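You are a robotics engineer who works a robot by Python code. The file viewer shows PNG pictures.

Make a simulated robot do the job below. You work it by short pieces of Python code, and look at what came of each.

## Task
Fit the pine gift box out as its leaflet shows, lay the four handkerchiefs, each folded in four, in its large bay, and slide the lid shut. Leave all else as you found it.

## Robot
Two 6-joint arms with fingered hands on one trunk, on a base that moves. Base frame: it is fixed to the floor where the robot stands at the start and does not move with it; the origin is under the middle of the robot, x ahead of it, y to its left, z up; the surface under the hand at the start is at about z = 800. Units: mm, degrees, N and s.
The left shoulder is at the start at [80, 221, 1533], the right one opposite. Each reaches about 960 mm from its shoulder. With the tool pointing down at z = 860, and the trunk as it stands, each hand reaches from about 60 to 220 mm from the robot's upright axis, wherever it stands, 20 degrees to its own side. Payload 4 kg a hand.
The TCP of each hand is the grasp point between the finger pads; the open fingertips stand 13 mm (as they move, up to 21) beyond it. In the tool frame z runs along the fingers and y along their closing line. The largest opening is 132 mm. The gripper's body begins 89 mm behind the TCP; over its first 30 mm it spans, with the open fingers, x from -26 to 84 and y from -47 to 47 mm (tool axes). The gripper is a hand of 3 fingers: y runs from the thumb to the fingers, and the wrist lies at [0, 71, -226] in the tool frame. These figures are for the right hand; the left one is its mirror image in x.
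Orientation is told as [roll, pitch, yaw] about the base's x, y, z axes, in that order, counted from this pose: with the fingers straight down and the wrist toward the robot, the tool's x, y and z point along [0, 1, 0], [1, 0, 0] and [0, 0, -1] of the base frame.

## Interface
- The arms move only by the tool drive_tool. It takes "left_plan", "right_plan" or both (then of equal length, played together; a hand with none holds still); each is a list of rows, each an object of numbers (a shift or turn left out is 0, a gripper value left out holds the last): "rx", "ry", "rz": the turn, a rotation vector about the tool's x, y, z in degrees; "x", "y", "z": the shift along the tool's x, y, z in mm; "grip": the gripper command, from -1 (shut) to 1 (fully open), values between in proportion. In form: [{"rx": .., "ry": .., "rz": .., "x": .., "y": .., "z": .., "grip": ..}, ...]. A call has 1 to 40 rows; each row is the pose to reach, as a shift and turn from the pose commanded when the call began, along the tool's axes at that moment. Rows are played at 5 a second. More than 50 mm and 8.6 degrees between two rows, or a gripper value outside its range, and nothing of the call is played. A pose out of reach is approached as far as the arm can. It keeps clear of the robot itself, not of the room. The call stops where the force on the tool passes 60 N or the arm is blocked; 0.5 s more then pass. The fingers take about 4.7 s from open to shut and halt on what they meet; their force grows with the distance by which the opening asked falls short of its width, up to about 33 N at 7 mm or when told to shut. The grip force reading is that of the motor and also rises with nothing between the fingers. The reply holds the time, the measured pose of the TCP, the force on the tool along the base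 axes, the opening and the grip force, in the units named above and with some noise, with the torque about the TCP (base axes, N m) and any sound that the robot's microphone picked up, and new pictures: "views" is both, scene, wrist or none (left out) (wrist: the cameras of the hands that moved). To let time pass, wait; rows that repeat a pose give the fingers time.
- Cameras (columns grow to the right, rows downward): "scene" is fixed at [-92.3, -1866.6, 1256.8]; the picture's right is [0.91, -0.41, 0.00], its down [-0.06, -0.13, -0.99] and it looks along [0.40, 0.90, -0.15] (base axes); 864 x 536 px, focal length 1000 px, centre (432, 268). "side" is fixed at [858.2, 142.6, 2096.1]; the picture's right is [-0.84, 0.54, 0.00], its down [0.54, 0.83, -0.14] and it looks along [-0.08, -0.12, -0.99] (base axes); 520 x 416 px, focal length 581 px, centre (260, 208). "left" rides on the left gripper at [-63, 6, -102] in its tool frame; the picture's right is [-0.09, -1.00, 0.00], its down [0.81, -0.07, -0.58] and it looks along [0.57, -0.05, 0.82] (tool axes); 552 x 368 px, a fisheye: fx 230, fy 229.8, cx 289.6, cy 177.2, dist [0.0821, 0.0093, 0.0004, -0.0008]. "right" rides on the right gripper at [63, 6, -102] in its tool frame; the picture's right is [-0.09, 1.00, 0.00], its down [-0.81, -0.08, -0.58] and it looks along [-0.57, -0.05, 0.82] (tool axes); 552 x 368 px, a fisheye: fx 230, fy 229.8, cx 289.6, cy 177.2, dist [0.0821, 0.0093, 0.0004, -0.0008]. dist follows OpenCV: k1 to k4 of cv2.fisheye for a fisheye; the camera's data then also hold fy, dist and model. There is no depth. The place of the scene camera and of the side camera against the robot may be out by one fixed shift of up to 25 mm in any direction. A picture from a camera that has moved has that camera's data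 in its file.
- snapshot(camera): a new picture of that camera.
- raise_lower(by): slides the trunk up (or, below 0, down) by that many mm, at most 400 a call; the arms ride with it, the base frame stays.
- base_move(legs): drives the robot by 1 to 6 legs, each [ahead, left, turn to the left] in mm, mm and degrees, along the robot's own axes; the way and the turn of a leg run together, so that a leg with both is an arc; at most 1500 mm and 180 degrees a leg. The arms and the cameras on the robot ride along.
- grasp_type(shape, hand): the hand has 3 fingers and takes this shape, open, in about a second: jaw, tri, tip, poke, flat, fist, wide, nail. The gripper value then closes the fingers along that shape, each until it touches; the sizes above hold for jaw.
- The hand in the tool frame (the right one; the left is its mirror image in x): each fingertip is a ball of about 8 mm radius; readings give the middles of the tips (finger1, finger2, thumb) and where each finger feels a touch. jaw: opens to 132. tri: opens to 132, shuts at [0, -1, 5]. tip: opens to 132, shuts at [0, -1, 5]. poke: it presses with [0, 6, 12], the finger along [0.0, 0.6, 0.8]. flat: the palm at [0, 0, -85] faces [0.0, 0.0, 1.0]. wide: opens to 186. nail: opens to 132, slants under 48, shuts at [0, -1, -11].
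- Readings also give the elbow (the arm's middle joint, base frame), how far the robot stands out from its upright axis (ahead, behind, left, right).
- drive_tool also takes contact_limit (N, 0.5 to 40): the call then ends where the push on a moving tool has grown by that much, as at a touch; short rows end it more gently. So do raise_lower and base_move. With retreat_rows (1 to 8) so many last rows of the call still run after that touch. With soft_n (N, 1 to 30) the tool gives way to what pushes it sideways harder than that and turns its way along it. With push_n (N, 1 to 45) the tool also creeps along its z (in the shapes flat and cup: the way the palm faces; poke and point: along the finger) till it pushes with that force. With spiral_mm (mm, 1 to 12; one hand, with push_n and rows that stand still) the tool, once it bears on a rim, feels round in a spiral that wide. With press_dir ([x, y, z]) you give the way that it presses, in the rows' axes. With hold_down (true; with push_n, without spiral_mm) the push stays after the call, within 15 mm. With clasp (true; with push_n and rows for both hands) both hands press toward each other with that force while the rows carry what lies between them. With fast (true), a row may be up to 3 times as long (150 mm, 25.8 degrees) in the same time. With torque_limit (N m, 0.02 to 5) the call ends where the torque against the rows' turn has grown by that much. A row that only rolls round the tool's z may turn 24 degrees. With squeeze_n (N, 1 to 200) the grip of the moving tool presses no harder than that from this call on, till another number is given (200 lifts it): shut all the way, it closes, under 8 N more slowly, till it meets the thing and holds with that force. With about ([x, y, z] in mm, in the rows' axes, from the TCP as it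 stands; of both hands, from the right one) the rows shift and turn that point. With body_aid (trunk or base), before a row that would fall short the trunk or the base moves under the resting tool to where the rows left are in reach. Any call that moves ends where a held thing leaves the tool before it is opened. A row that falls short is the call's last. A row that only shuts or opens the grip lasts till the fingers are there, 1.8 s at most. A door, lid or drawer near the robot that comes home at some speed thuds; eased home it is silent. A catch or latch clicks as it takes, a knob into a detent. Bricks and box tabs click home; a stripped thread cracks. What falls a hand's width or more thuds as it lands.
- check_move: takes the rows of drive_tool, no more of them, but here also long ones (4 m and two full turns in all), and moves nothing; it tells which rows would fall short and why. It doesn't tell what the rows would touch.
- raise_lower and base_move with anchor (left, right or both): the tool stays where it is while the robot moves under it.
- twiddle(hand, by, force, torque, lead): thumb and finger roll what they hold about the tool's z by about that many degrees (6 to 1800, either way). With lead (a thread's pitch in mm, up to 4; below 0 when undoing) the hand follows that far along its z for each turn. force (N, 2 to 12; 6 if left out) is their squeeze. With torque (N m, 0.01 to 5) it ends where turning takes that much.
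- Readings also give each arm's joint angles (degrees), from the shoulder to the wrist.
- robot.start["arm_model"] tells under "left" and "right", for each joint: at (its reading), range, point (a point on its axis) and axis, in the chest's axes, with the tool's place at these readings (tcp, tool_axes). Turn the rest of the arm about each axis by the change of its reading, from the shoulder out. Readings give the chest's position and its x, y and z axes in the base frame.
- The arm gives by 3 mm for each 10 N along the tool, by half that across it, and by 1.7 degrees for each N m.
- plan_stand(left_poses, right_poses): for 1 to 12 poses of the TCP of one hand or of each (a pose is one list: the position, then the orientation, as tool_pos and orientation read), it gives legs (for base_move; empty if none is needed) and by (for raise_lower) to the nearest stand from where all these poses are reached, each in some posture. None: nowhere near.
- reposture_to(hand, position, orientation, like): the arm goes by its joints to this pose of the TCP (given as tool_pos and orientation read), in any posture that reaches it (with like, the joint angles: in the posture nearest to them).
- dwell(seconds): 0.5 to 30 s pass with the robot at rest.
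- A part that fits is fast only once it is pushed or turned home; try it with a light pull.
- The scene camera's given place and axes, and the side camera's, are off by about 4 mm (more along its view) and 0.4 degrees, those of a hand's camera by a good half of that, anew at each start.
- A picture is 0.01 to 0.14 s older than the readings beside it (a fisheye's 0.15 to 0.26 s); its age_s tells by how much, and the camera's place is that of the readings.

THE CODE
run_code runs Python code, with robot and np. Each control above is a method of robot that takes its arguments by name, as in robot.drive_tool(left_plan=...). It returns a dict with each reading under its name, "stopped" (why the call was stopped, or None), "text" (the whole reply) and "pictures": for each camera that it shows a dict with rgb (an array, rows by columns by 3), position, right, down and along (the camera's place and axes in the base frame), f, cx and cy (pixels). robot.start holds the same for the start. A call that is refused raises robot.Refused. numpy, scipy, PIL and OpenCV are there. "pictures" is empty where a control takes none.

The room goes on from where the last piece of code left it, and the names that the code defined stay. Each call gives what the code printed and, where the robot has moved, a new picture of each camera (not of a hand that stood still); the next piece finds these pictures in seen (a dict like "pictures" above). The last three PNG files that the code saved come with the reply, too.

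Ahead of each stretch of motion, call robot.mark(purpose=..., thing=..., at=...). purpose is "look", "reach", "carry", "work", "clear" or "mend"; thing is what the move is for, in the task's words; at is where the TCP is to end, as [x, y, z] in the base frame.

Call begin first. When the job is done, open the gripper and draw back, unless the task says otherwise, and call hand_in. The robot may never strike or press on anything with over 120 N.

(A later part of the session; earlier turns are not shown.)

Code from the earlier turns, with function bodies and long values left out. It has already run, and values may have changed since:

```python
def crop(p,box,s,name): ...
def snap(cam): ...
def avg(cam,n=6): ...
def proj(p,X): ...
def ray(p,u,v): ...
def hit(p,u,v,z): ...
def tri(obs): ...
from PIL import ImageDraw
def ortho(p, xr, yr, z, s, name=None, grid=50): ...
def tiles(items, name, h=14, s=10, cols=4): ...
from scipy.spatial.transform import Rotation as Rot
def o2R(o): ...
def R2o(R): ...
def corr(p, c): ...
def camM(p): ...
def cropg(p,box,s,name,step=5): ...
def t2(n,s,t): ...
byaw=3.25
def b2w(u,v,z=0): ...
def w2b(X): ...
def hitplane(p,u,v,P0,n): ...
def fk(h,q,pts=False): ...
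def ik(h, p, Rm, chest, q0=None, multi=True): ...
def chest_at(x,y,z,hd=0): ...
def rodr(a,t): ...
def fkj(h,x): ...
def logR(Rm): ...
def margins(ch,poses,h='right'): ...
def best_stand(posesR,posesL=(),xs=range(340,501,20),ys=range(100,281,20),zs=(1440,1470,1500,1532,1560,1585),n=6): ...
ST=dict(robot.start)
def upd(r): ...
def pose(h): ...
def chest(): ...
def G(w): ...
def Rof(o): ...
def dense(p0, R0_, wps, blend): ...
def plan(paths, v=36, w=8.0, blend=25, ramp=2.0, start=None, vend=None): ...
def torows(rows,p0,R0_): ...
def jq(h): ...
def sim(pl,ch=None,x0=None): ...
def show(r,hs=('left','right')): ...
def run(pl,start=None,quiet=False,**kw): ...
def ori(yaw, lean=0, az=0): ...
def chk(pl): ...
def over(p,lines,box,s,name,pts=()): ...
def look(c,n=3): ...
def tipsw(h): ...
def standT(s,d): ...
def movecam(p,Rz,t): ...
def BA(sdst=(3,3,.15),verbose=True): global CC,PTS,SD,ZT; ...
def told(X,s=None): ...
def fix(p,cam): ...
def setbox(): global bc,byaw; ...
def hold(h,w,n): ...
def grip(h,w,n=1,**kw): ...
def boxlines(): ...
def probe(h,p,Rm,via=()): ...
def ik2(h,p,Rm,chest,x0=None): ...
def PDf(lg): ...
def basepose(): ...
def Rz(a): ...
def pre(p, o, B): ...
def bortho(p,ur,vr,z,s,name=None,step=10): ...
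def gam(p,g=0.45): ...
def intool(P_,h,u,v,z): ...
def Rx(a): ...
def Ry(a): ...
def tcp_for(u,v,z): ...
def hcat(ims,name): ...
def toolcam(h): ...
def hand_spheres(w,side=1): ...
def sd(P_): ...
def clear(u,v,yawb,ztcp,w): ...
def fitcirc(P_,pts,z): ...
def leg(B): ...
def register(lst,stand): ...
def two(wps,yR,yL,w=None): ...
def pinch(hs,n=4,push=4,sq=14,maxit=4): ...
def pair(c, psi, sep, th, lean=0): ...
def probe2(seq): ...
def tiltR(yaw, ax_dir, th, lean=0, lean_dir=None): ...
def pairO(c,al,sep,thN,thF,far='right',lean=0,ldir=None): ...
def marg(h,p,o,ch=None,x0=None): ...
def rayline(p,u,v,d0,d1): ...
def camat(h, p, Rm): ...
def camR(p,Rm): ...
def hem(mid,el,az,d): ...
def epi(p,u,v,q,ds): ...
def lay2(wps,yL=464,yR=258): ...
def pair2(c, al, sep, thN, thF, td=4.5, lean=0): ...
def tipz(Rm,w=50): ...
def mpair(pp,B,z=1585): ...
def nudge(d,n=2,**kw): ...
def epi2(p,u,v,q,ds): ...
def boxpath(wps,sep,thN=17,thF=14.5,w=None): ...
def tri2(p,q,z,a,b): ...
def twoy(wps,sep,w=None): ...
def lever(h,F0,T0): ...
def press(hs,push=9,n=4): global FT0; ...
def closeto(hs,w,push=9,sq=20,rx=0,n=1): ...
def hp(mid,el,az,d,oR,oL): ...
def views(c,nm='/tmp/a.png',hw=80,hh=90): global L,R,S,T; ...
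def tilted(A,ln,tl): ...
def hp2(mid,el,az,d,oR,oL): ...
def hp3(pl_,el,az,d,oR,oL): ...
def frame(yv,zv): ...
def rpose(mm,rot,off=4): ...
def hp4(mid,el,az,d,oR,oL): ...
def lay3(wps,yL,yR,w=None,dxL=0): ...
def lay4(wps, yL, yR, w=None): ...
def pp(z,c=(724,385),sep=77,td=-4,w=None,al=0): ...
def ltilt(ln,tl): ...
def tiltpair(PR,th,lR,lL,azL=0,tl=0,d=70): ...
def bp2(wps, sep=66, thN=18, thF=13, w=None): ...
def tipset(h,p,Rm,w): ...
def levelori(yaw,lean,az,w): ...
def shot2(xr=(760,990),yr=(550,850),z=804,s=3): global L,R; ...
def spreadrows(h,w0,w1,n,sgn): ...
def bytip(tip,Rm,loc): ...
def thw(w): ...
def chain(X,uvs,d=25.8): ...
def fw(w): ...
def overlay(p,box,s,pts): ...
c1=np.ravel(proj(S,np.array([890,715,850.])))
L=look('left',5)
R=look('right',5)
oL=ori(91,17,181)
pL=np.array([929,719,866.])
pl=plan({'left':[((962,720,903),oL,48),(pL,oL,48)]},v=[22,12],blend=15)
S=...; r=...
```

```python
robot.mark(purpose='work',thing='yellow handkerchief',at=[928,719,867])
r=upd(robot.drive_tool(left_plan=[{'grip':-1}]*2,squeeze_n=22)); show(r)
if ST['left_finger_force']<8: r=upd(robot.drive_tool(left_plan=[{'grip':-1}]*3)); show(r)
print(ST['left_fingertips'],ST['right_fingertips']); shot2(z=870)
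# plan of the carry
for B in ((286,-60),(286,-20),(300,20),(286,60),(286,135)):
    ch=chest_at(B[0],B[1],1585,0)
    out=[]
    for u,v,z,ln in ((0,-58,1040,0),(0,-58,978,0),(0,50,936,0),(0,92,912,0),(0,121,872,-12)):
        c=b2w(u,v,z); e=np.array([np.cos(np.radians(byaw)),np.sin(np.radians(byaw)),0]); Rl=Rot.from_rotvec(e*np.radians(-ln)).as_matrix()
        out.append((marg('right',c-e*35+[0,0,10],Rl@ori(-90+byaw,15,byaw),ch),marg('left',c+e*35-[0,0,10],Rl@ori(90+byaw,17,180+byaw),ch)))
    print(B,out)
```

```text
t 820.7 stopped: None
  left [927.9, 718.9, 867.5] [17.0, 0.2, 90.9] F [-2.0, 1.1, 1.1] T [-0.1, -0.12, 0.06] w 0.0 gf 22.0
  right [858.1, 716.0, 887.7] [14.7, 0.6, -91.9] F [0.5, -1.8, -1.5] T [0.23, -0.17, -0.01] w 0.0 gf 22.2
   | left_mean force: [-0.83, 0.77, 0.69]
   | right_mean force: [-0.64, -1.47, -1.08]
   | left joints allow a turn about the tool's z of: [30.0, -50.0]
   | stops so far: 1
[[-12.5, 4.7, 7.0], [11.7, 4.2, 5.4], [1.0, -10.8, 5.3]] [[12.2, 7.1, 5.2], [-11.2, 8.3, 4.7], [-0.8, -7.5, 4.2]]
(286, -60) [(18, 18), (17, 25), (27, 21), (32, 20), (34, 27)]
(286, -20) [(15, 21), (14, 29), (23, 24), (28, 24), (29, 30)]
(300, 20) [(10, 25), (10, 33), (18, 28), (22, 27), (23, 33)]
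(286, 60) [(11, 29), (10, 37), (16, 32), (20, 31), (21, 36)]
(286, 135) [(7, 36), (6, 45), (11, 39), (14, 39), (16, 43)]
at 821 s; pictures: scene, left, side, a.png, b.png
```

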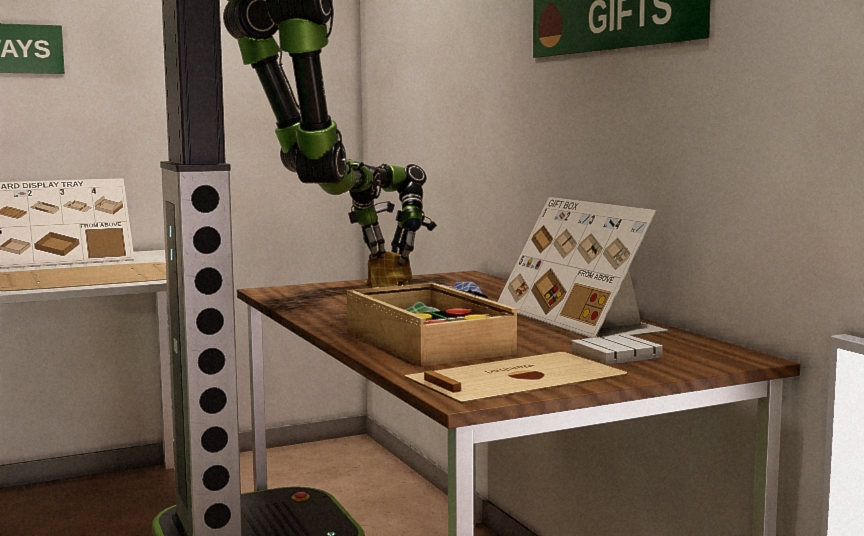

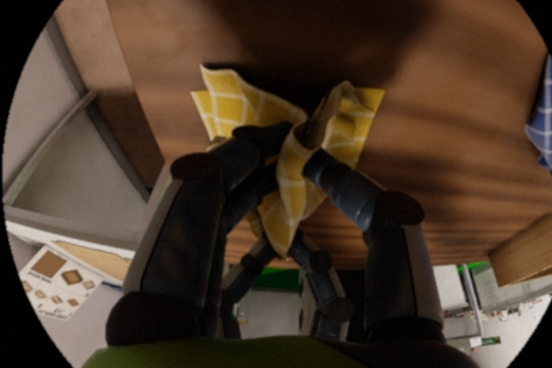

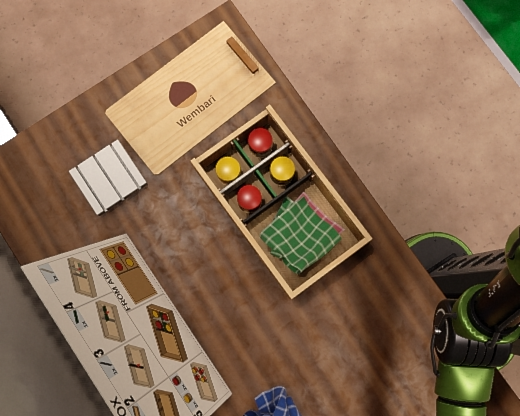

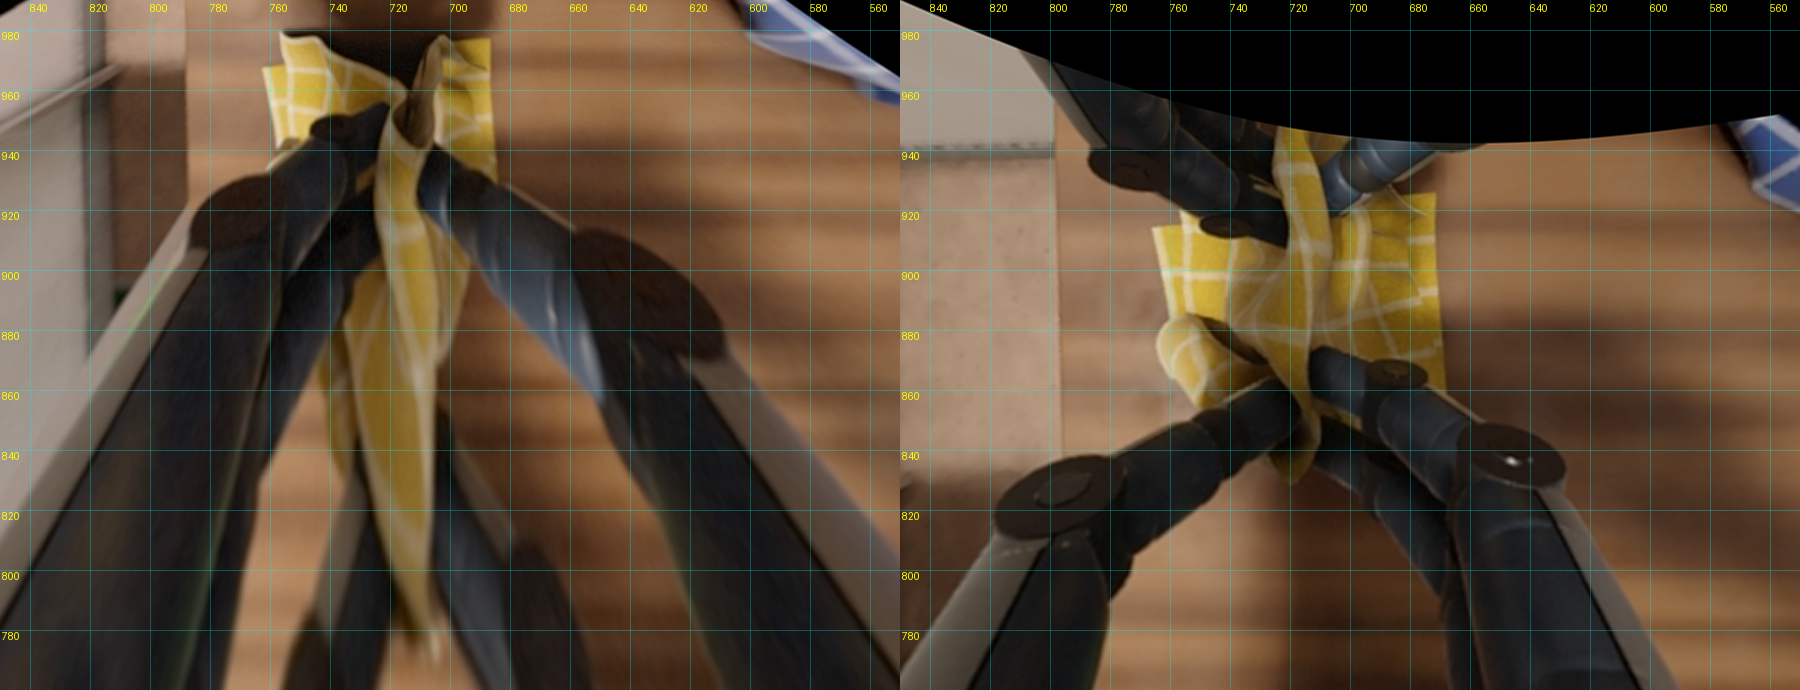

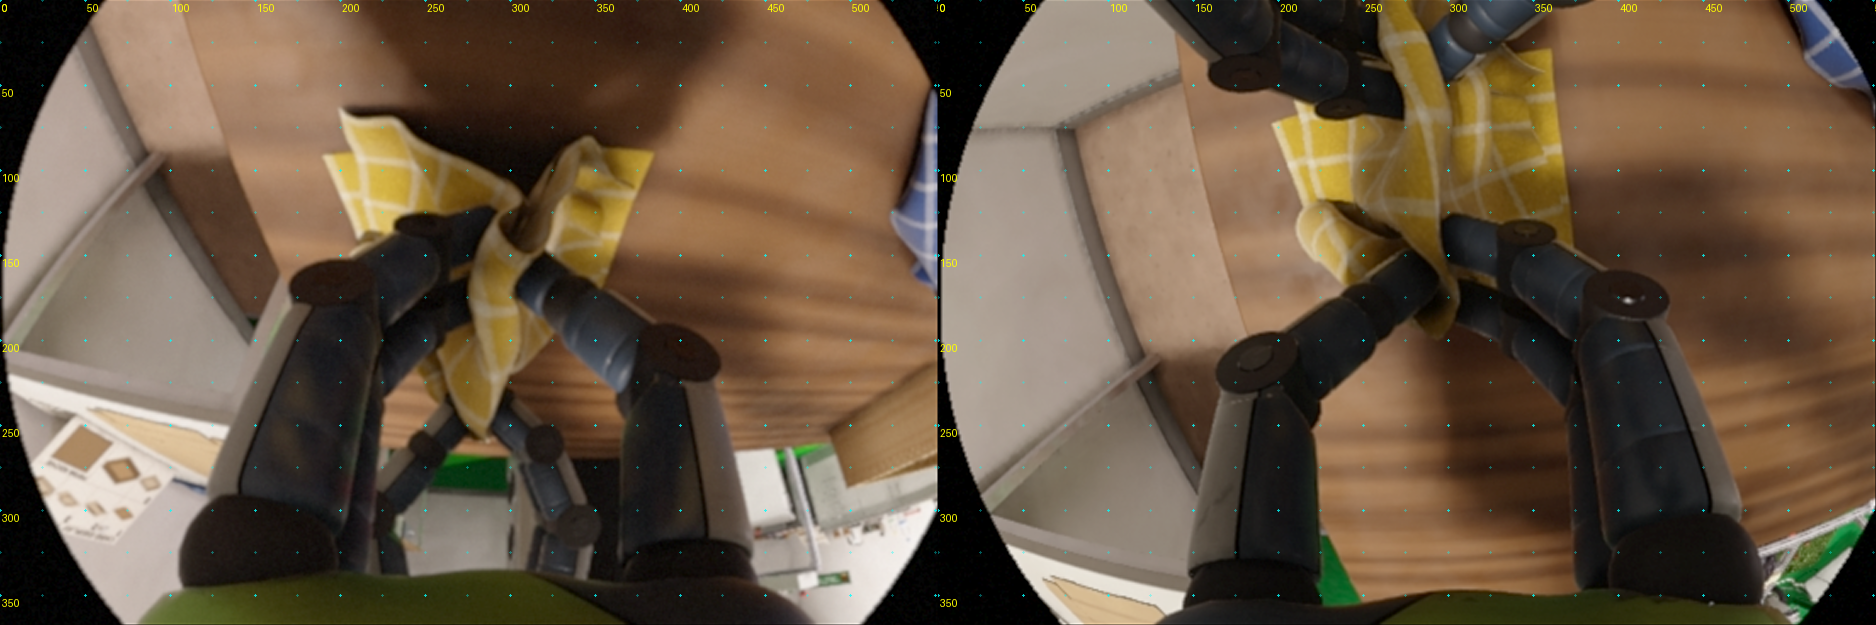

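```python
robot.mark(purpose='carry',thing='yellow handkerchief',at=[float(v) for v in b2w(-12,121,880)])
r=upd(robot.raise_lower(by=64)); print(chest()[0])
def pairN(c,al,lean=0,dv=0,dz=-13,sep=70,thN=15,thF=17):
    e=np.array([np.cos(np.radians(al)),np.sin(np.radians(al)),0]); n=np.array([-e[1],e[0],0]); c=np.asarray(c,float)
    Rl=Rot.from_rotvec(e*np.radians(lean)).as_matrix()
    return (c-e*sep/2,Rl@ori(-90+al,thN,al)),(c+e*sep/2+n*dv+[0,0,dz],Rl@ori(90+al,thF,180+al))
def pathN(wps,w=None,**k):
    P=[pairN(*a,**k) for a in wps]
    return {'right':[(p[0][0],p[0][1],w) for p in P],'left':[(p[1][0],p[1][1],w) for p in P]}
print(pairN((0,0,0),0,12)[0][1][:,2])
pl=plan(pathN([((890,712,990),1,0,0,-16),((868,670,1032),2,0,0,-14)]),v=[18,26])
if chk(pl):
    r=run(pl); print(ST['left_fingertips'],ST['right_fingertips'])
    if min(ST[h+'_fingertips'][0][1]-ST[h+'_fingertips'][2][1] for h in ('left','right'))>9:
        r=upd(robot.base_move(legs=[leg((286,-20,0))])); show(r); print(basepose(),ST['left_fingertips'],ST['right_fingertips'])
    views((pose('left')[0]+pose('right')[0])/2-[0,0,60])
```

```text
[ 448.6  497.3 1584.3]
[ 0.26  0.2  -0.94]
right 7 rows; margins [38, 38, 39, 39, 38, 37, 37] end [-52.   5.  98.  17. -64. 132.] max dj 6
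left 7 rows; margins [11, 9, 7, 5, 4, 3, 3] end [   4.    9.   89.   43. -110.  106.] max dj 5
every row is in reach
t 824.3 stopped: None
  right [833.3, 669.2, 1033.1] [15.0, 0.2, -87.9] F [0.5, -1.2, -0.7] T [0.1, -0.14, -0.04] w 0.0 gf 22.0
  left [903.0, 670.8, 1018.0] [17.0, -0.1, 91.9] F [-2.1, 1.2, 0.4] T [-0.11, -0.15, 0.06] w 0.0 gf 22.1
   | left joints allow a turn about the tool's z of: [0.0, -40.0]
   | right joints allow a turn about the tool's z of: [30.0, -70.0]
   | stops so far: 1
[[-12.5, 4.7, 7.0], [11.7, 4.2, 5.4], [1.0, -10.8, 5.3]] [[12.2, 7.1, 5.2], [-11.2, 8.3, 4.7], [-0.8, -7.5, 4.2]]
t 827.5 stopped: None
  left [741.7, 147.7, 1019.2] [17.1, -0.2, 92.1] F [-2.0, 1.2, 0.7] T [-0.13, -0.11, 0.03] w 0.0 gf 22.8
  right [671.8, 145.3, 1034.1] [15.1, 0.3, -87.8] F [0.7, -1.3, -0.9] T [0.09, -0.14, -0.04] w 0.0 gf 22.3
   | stops so far: 1
[287.7 -24.5  -0.2] [[-12.5, 4.7, 7.0], [11.7, 4.2, 5.4], [0.8, -10.1, 3.6]] [[12.2, 7.1, 5.2], [-11.2, 8.3, 4.7], [-0.8, -7.5, 4.2]]
at 828 s; pictures: scene, right, left, side, a.png, b.png
```

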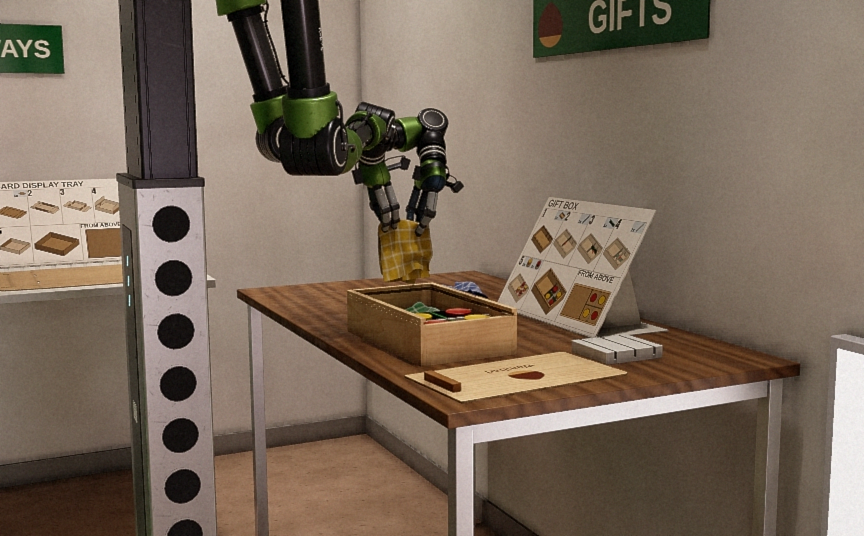

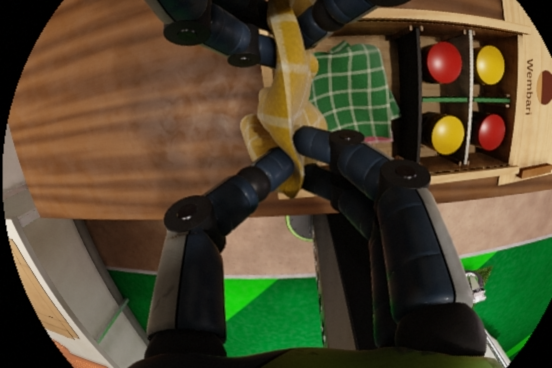

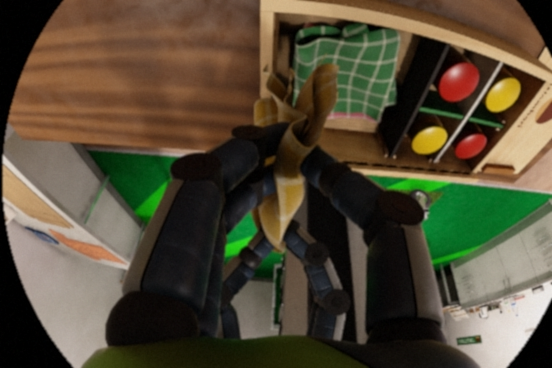

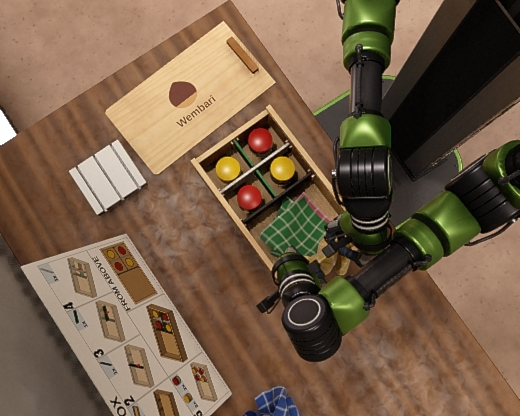

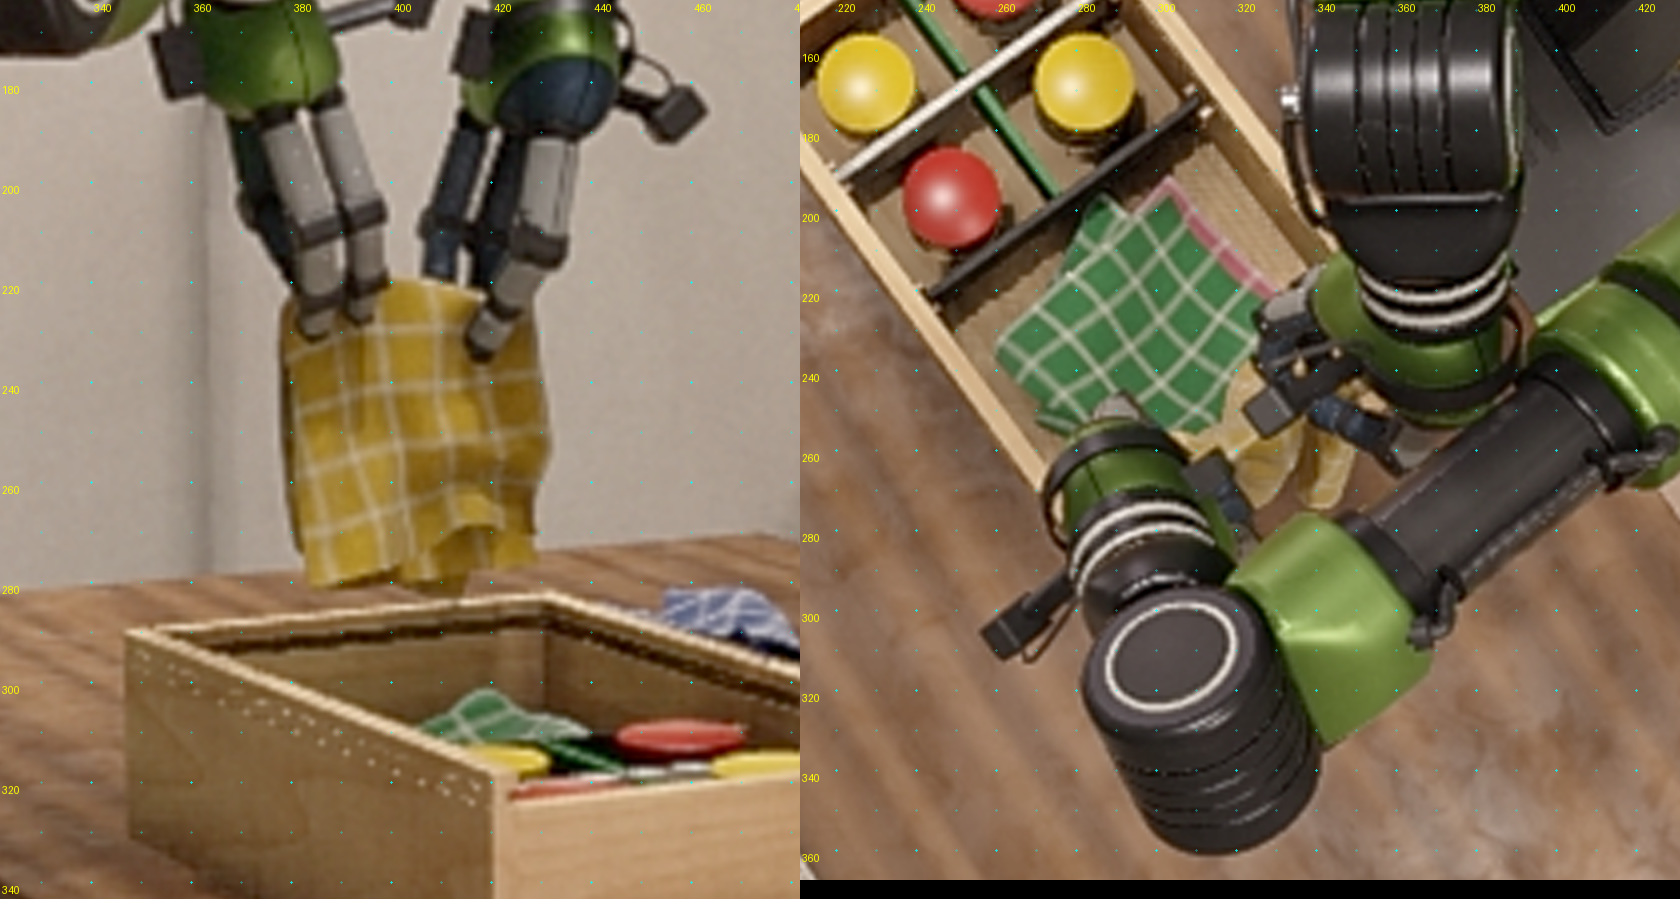

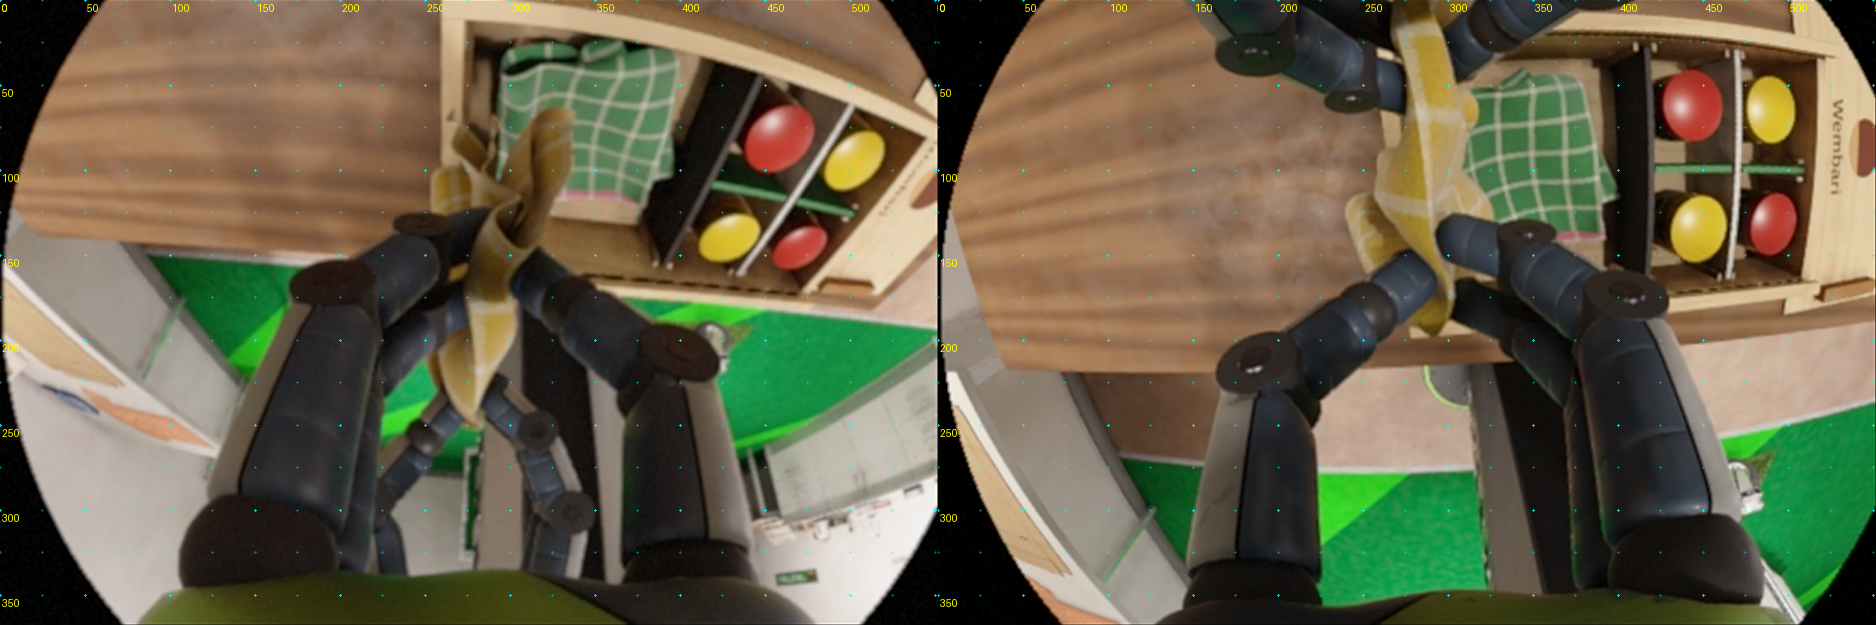

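```python
def boxdraw(p,z=890.6,s=2.4):
    im=bortho(gam(p,0.7),(-130,130),(-200,200),z,s,None,20); d=ImageDraw.Draw(im)
    for (a,b) in ((105,180.5),(94,169)):
        d.rectangle([(200-b)*s,(130-a)*s,(200+b)*s,(130+a)*s],outline=(255,0,0))
    return im
hcat([boxdraw(L,s=2.3),boxdraw(R,s=2.3)],'/tmp/a.png')
pr,pl_=pose('right')[0],pose('left')[0]
def onplane(p,u,v,y):
    w=ray(p,u,v); o=np.asarray(p['position']); return o+w*(y-o[1])/w[1]
print(np.ravel(proj(S,tipsw('right')[1])),np.ravel(proj(S,tipsw('left')[2])))
for uv,y in (((383,279),130),((427,276),130),((412,282),165),((378,225),146),((396,218),146),((427,222),146)): print(uv,onplane(S,*uv,y).round(0))
```

```text
[384.09 227.7 ] [417.18 230.76]
(383, 279) [656. 130. 916.]
(427, 276) [760. 130. 916.]
(412, 282) [738. 165. 899.]
(378, 225) [ 652.  146. 1032.]
(396, 218) [ 694.  146. 1045.]
(427, 222) [ 768.  146. 1033.]
at 828 s; pictures: a.png
```

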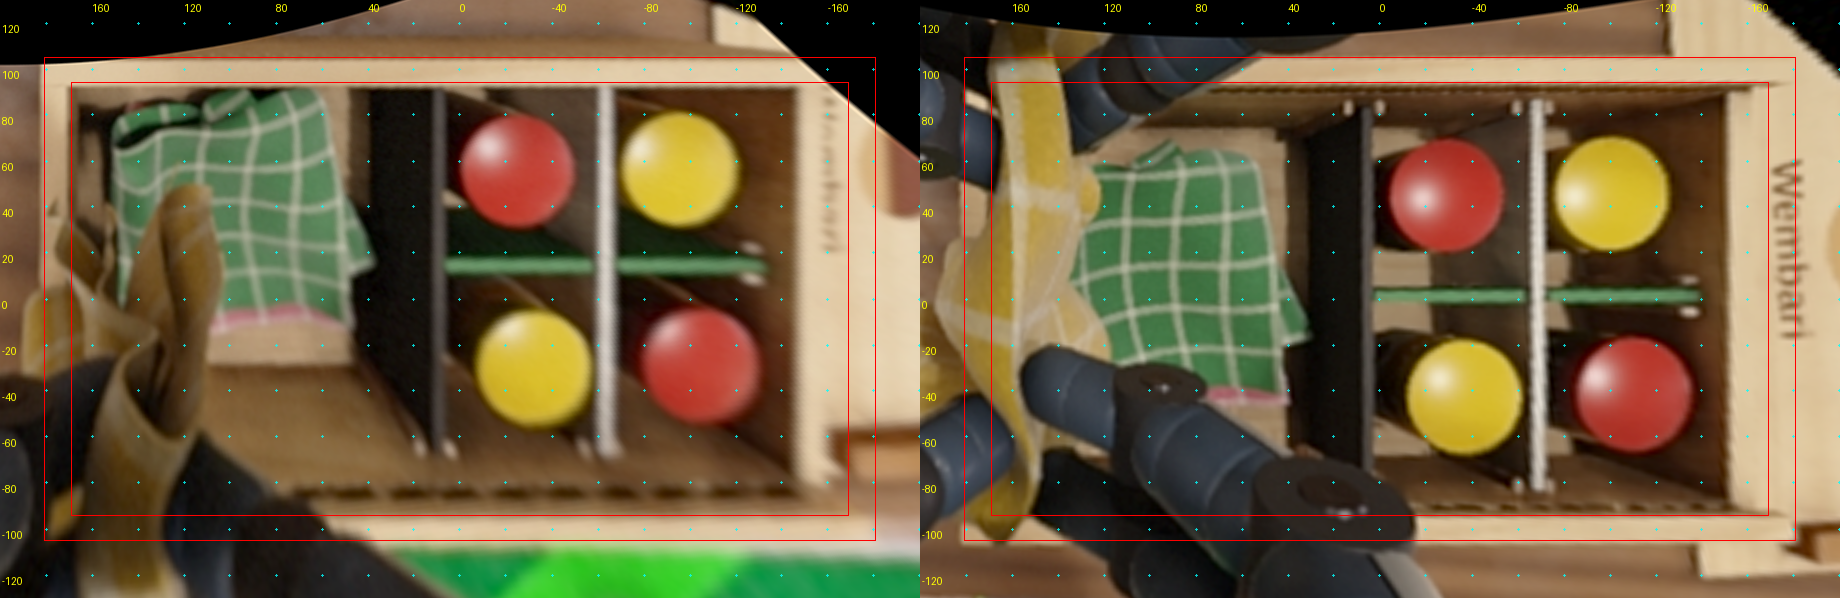

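```python
wp=[(b2w(-10,0,1030),byaw,0,0,-14),(b2w(-14,-72,1018),byaw,0,0,-14),(b2w(-14,-45,985),byaw,0,-1,-14),(b2w(-14,5,960),byaw,0,-4,-13),(b2w(-14,55,937),byaw,2,-7,-11),(b2w(-14,96,914),byaw,7,-10,-8),(b2w(-14,121,882),byaw,12,-12,-5)]
pl=plan(pathN(wp),v=[36,28,20,20,20,17,12],blend=22)
if chk(pl):
    r=run(pl,contact_limit=None) if False else run(pl)
    print(ST['left_fingertips'],ST['right_fingertips'])
    views(b2w(0,80,860))
```

```text
right 23 rows; margins [36, 32, 28, 24, 21, 18, 16, 14, 14, 15, 17, 18, 19, 21, 22, 24, 25, 26, 27, 28, 28, 29, 29] end [-47.  -3.  77.  48. -35.  99.] max dj 5
left 23 rows; margins [3, 6, 9, 12, 15, 19, 22, 25, 26, 26, 26, 26, 25, 25, 24, 24, 24, 24, 25, 25, 26, 27, 27] end [ -7.   9.  67.  31. -86. 104.] max dj 4
every row is in reach
t 833.5 stopped: None
  right [646.7, 117.1, 881.1] [15.2, 11.7, -86.8] F [1.8, -3.3, -0.5] T [0.27, -0.18, -0.04] w 0.0 gf 21.7
  left [715.3, 110.7, 875.6] [17.0, -11.9, 93.0] F [-3.5, 1.7, 1.6] T [-0.05, -0.27, -0.04] w 0.0 gf 22.3
   | left joints allow a turn about the tool's z of: [100.0, -60.0]
   | right joints allow a turn about the tool's z of: [20.0, -90.0]
   | stops so far: 1
[[-12.5, 4.7, 7.0], [11.5, 5.4, 5.9], [0.8, -10.1, 3.6]] [[12.2, 7.1, 5.2], [-11.2, 8.3, 4.7], [0.2, -9.0, 3.5]]
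at 834 s; pictures: scene, right, left, side, a.png, b.png
```

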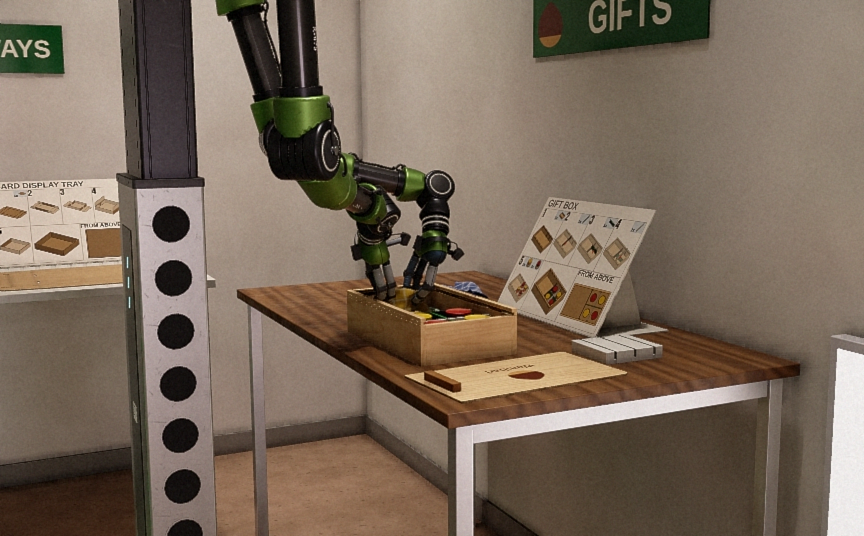

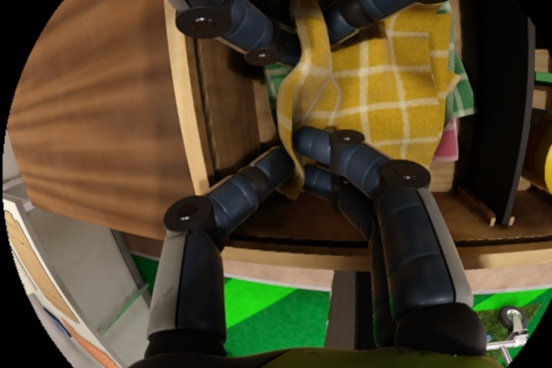

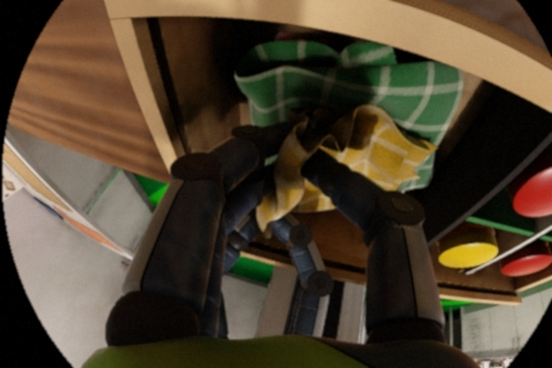

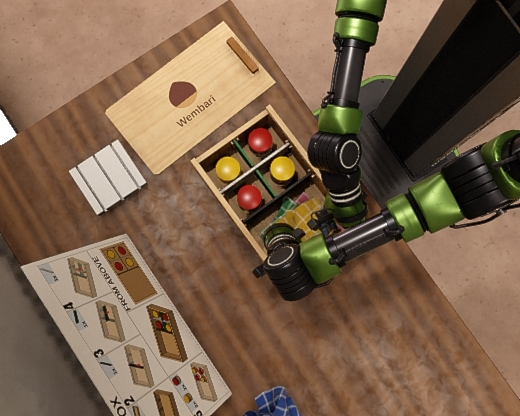

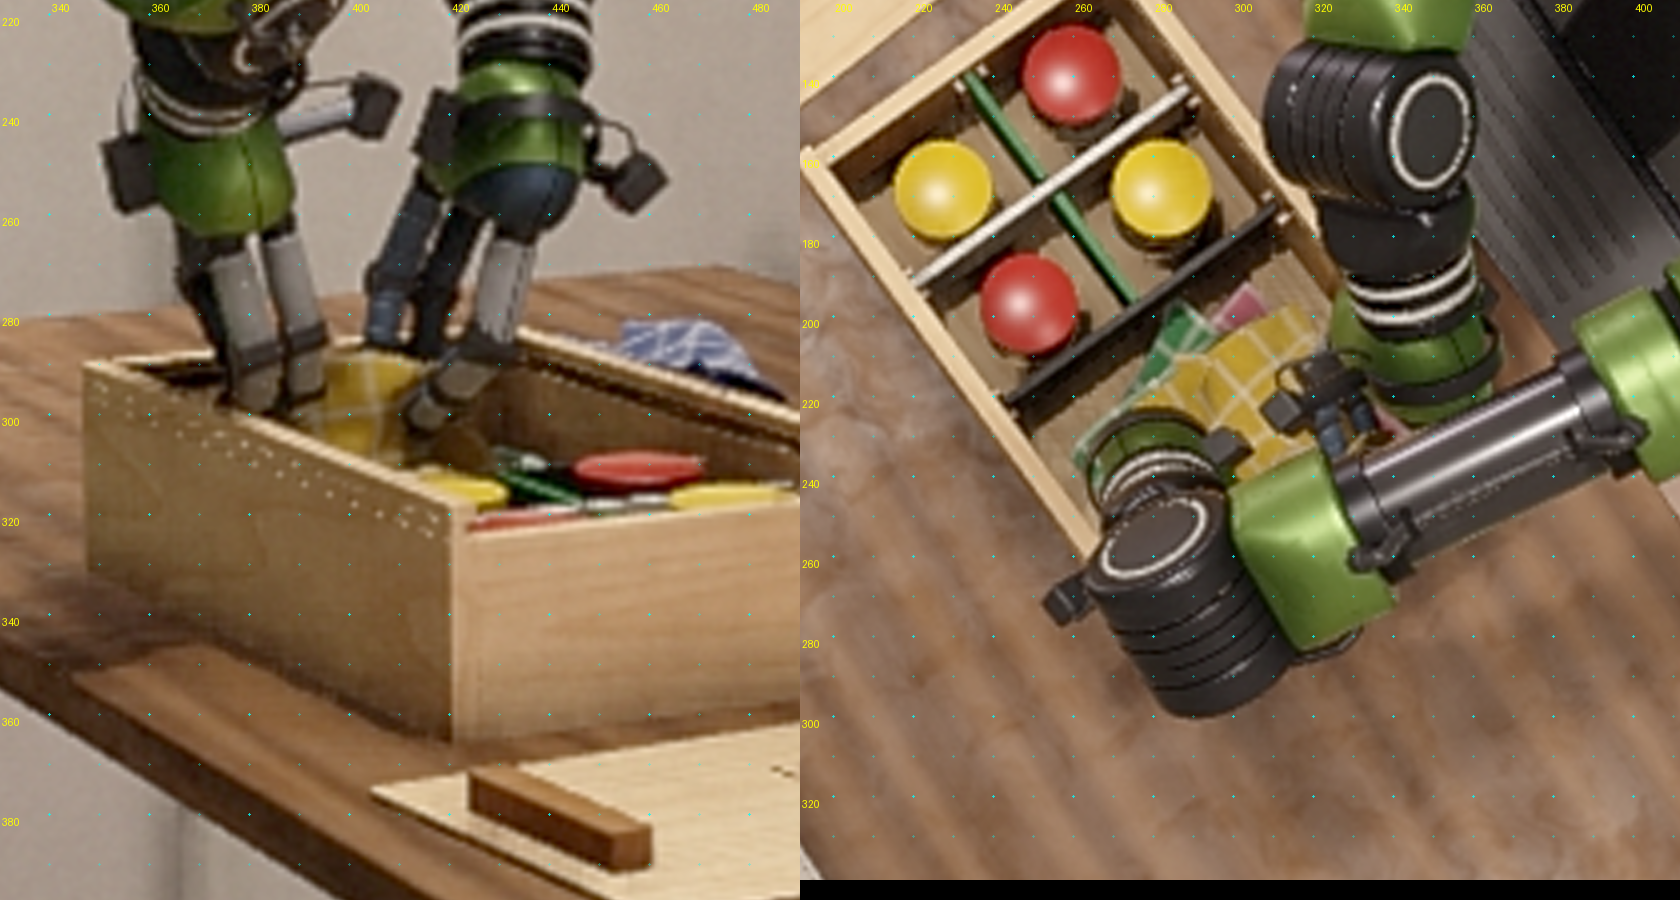

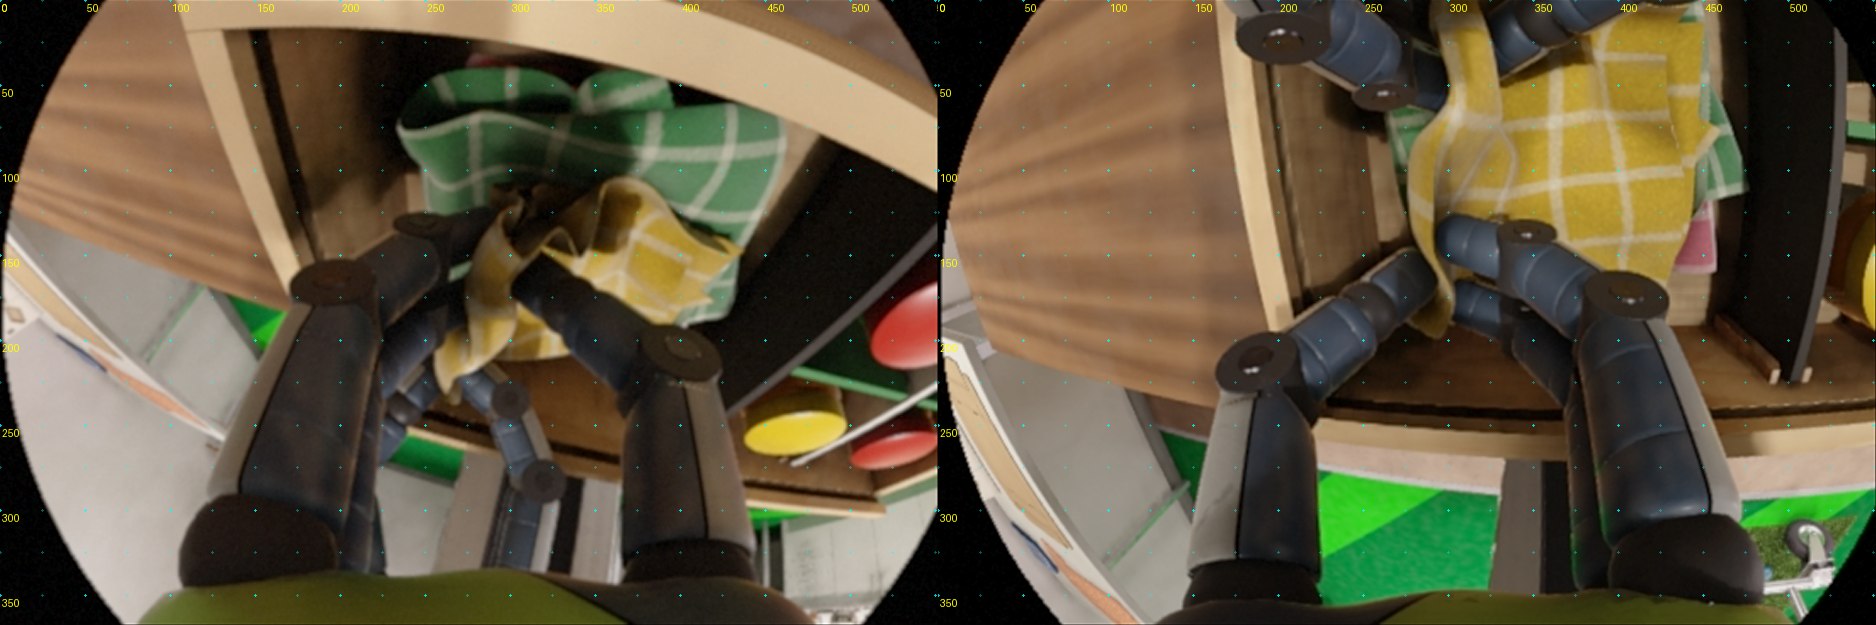

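```python
pl=plan(pathN([(b2w(-14,126,867),byaw,24,-11,-6)]),v=6,w=4,ramp=1)
if chk(pl):
    r=run(pl,contact_limit=8)
    if not r['stopped']:
        robot.mark(purpose='clear',thing='yellow handkerchief',at=[float(v) for v in b2w(-14,110,990)])
        r=upd(robot.drive_tool(left_plan=[{'grip':G(20)}]*2,right_plan=[{'grip':G(20)}]*2)); show(r)
        views(b2w(0,80,860))
```

```text
right 5 rows; margins [29, 29, 29, 29, 29] end [-42.  -3.  70.  80. -35.  69.] max dj 9
left 5 rows; margins [28, 29, 30, 31, 32] end [-13.  12.  60.  20. -81. 111.] max dj 3
every row is in reach
t 835.5 stopped: None
  right [645.4, 120.6, 867.9] [14.8, 24.1, -87.2] F [3.6, -4.8, -1.6] T [0.43, -0.1, 0.04] w 0.0 gf 21.3
  left [714.9, 113.8, 860.7] [17.3, -24.0, 93.4] F [-5.5, 2.1, 3.7] T [-0.12, -0.5, -0.14] w 0.0 gf 22.4
   | left joints allow a turn about the tool's z of: [60.0, -50.0]
   | right joints allow a turn about the tool's z of: [30.0, -100.0]
   | stops so far: 1
t 838.4 stopped: None
  left [713.7, 114.5, 860.3] [17.3, -24.0, 93.3] F [-1.5, 0.1, 3.8] T [-0.13, -0.44, -0.07] w 19.2 gf 0.0
  right [646.0, 121.8, 867.8] [14.7, 24.1, -86.8] F [-0.2, -2.3, -2.2] T [0.43, -0.12, 0.05] w 21.4 gf 0.1
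   | left_mean force: [-2.11, 0.29, 3.74]
   | right_mean force: [0.79, -2.56, -1.84]
   | left joints allow a turn about the tool's z of: [60.0, -50.0]
   | right joints allow a turn about the tool's z of: [40.0, -100.0]
   | stops so far: 1
at 838 s; pictures: scene, right, left, side, a.png, b.png
```

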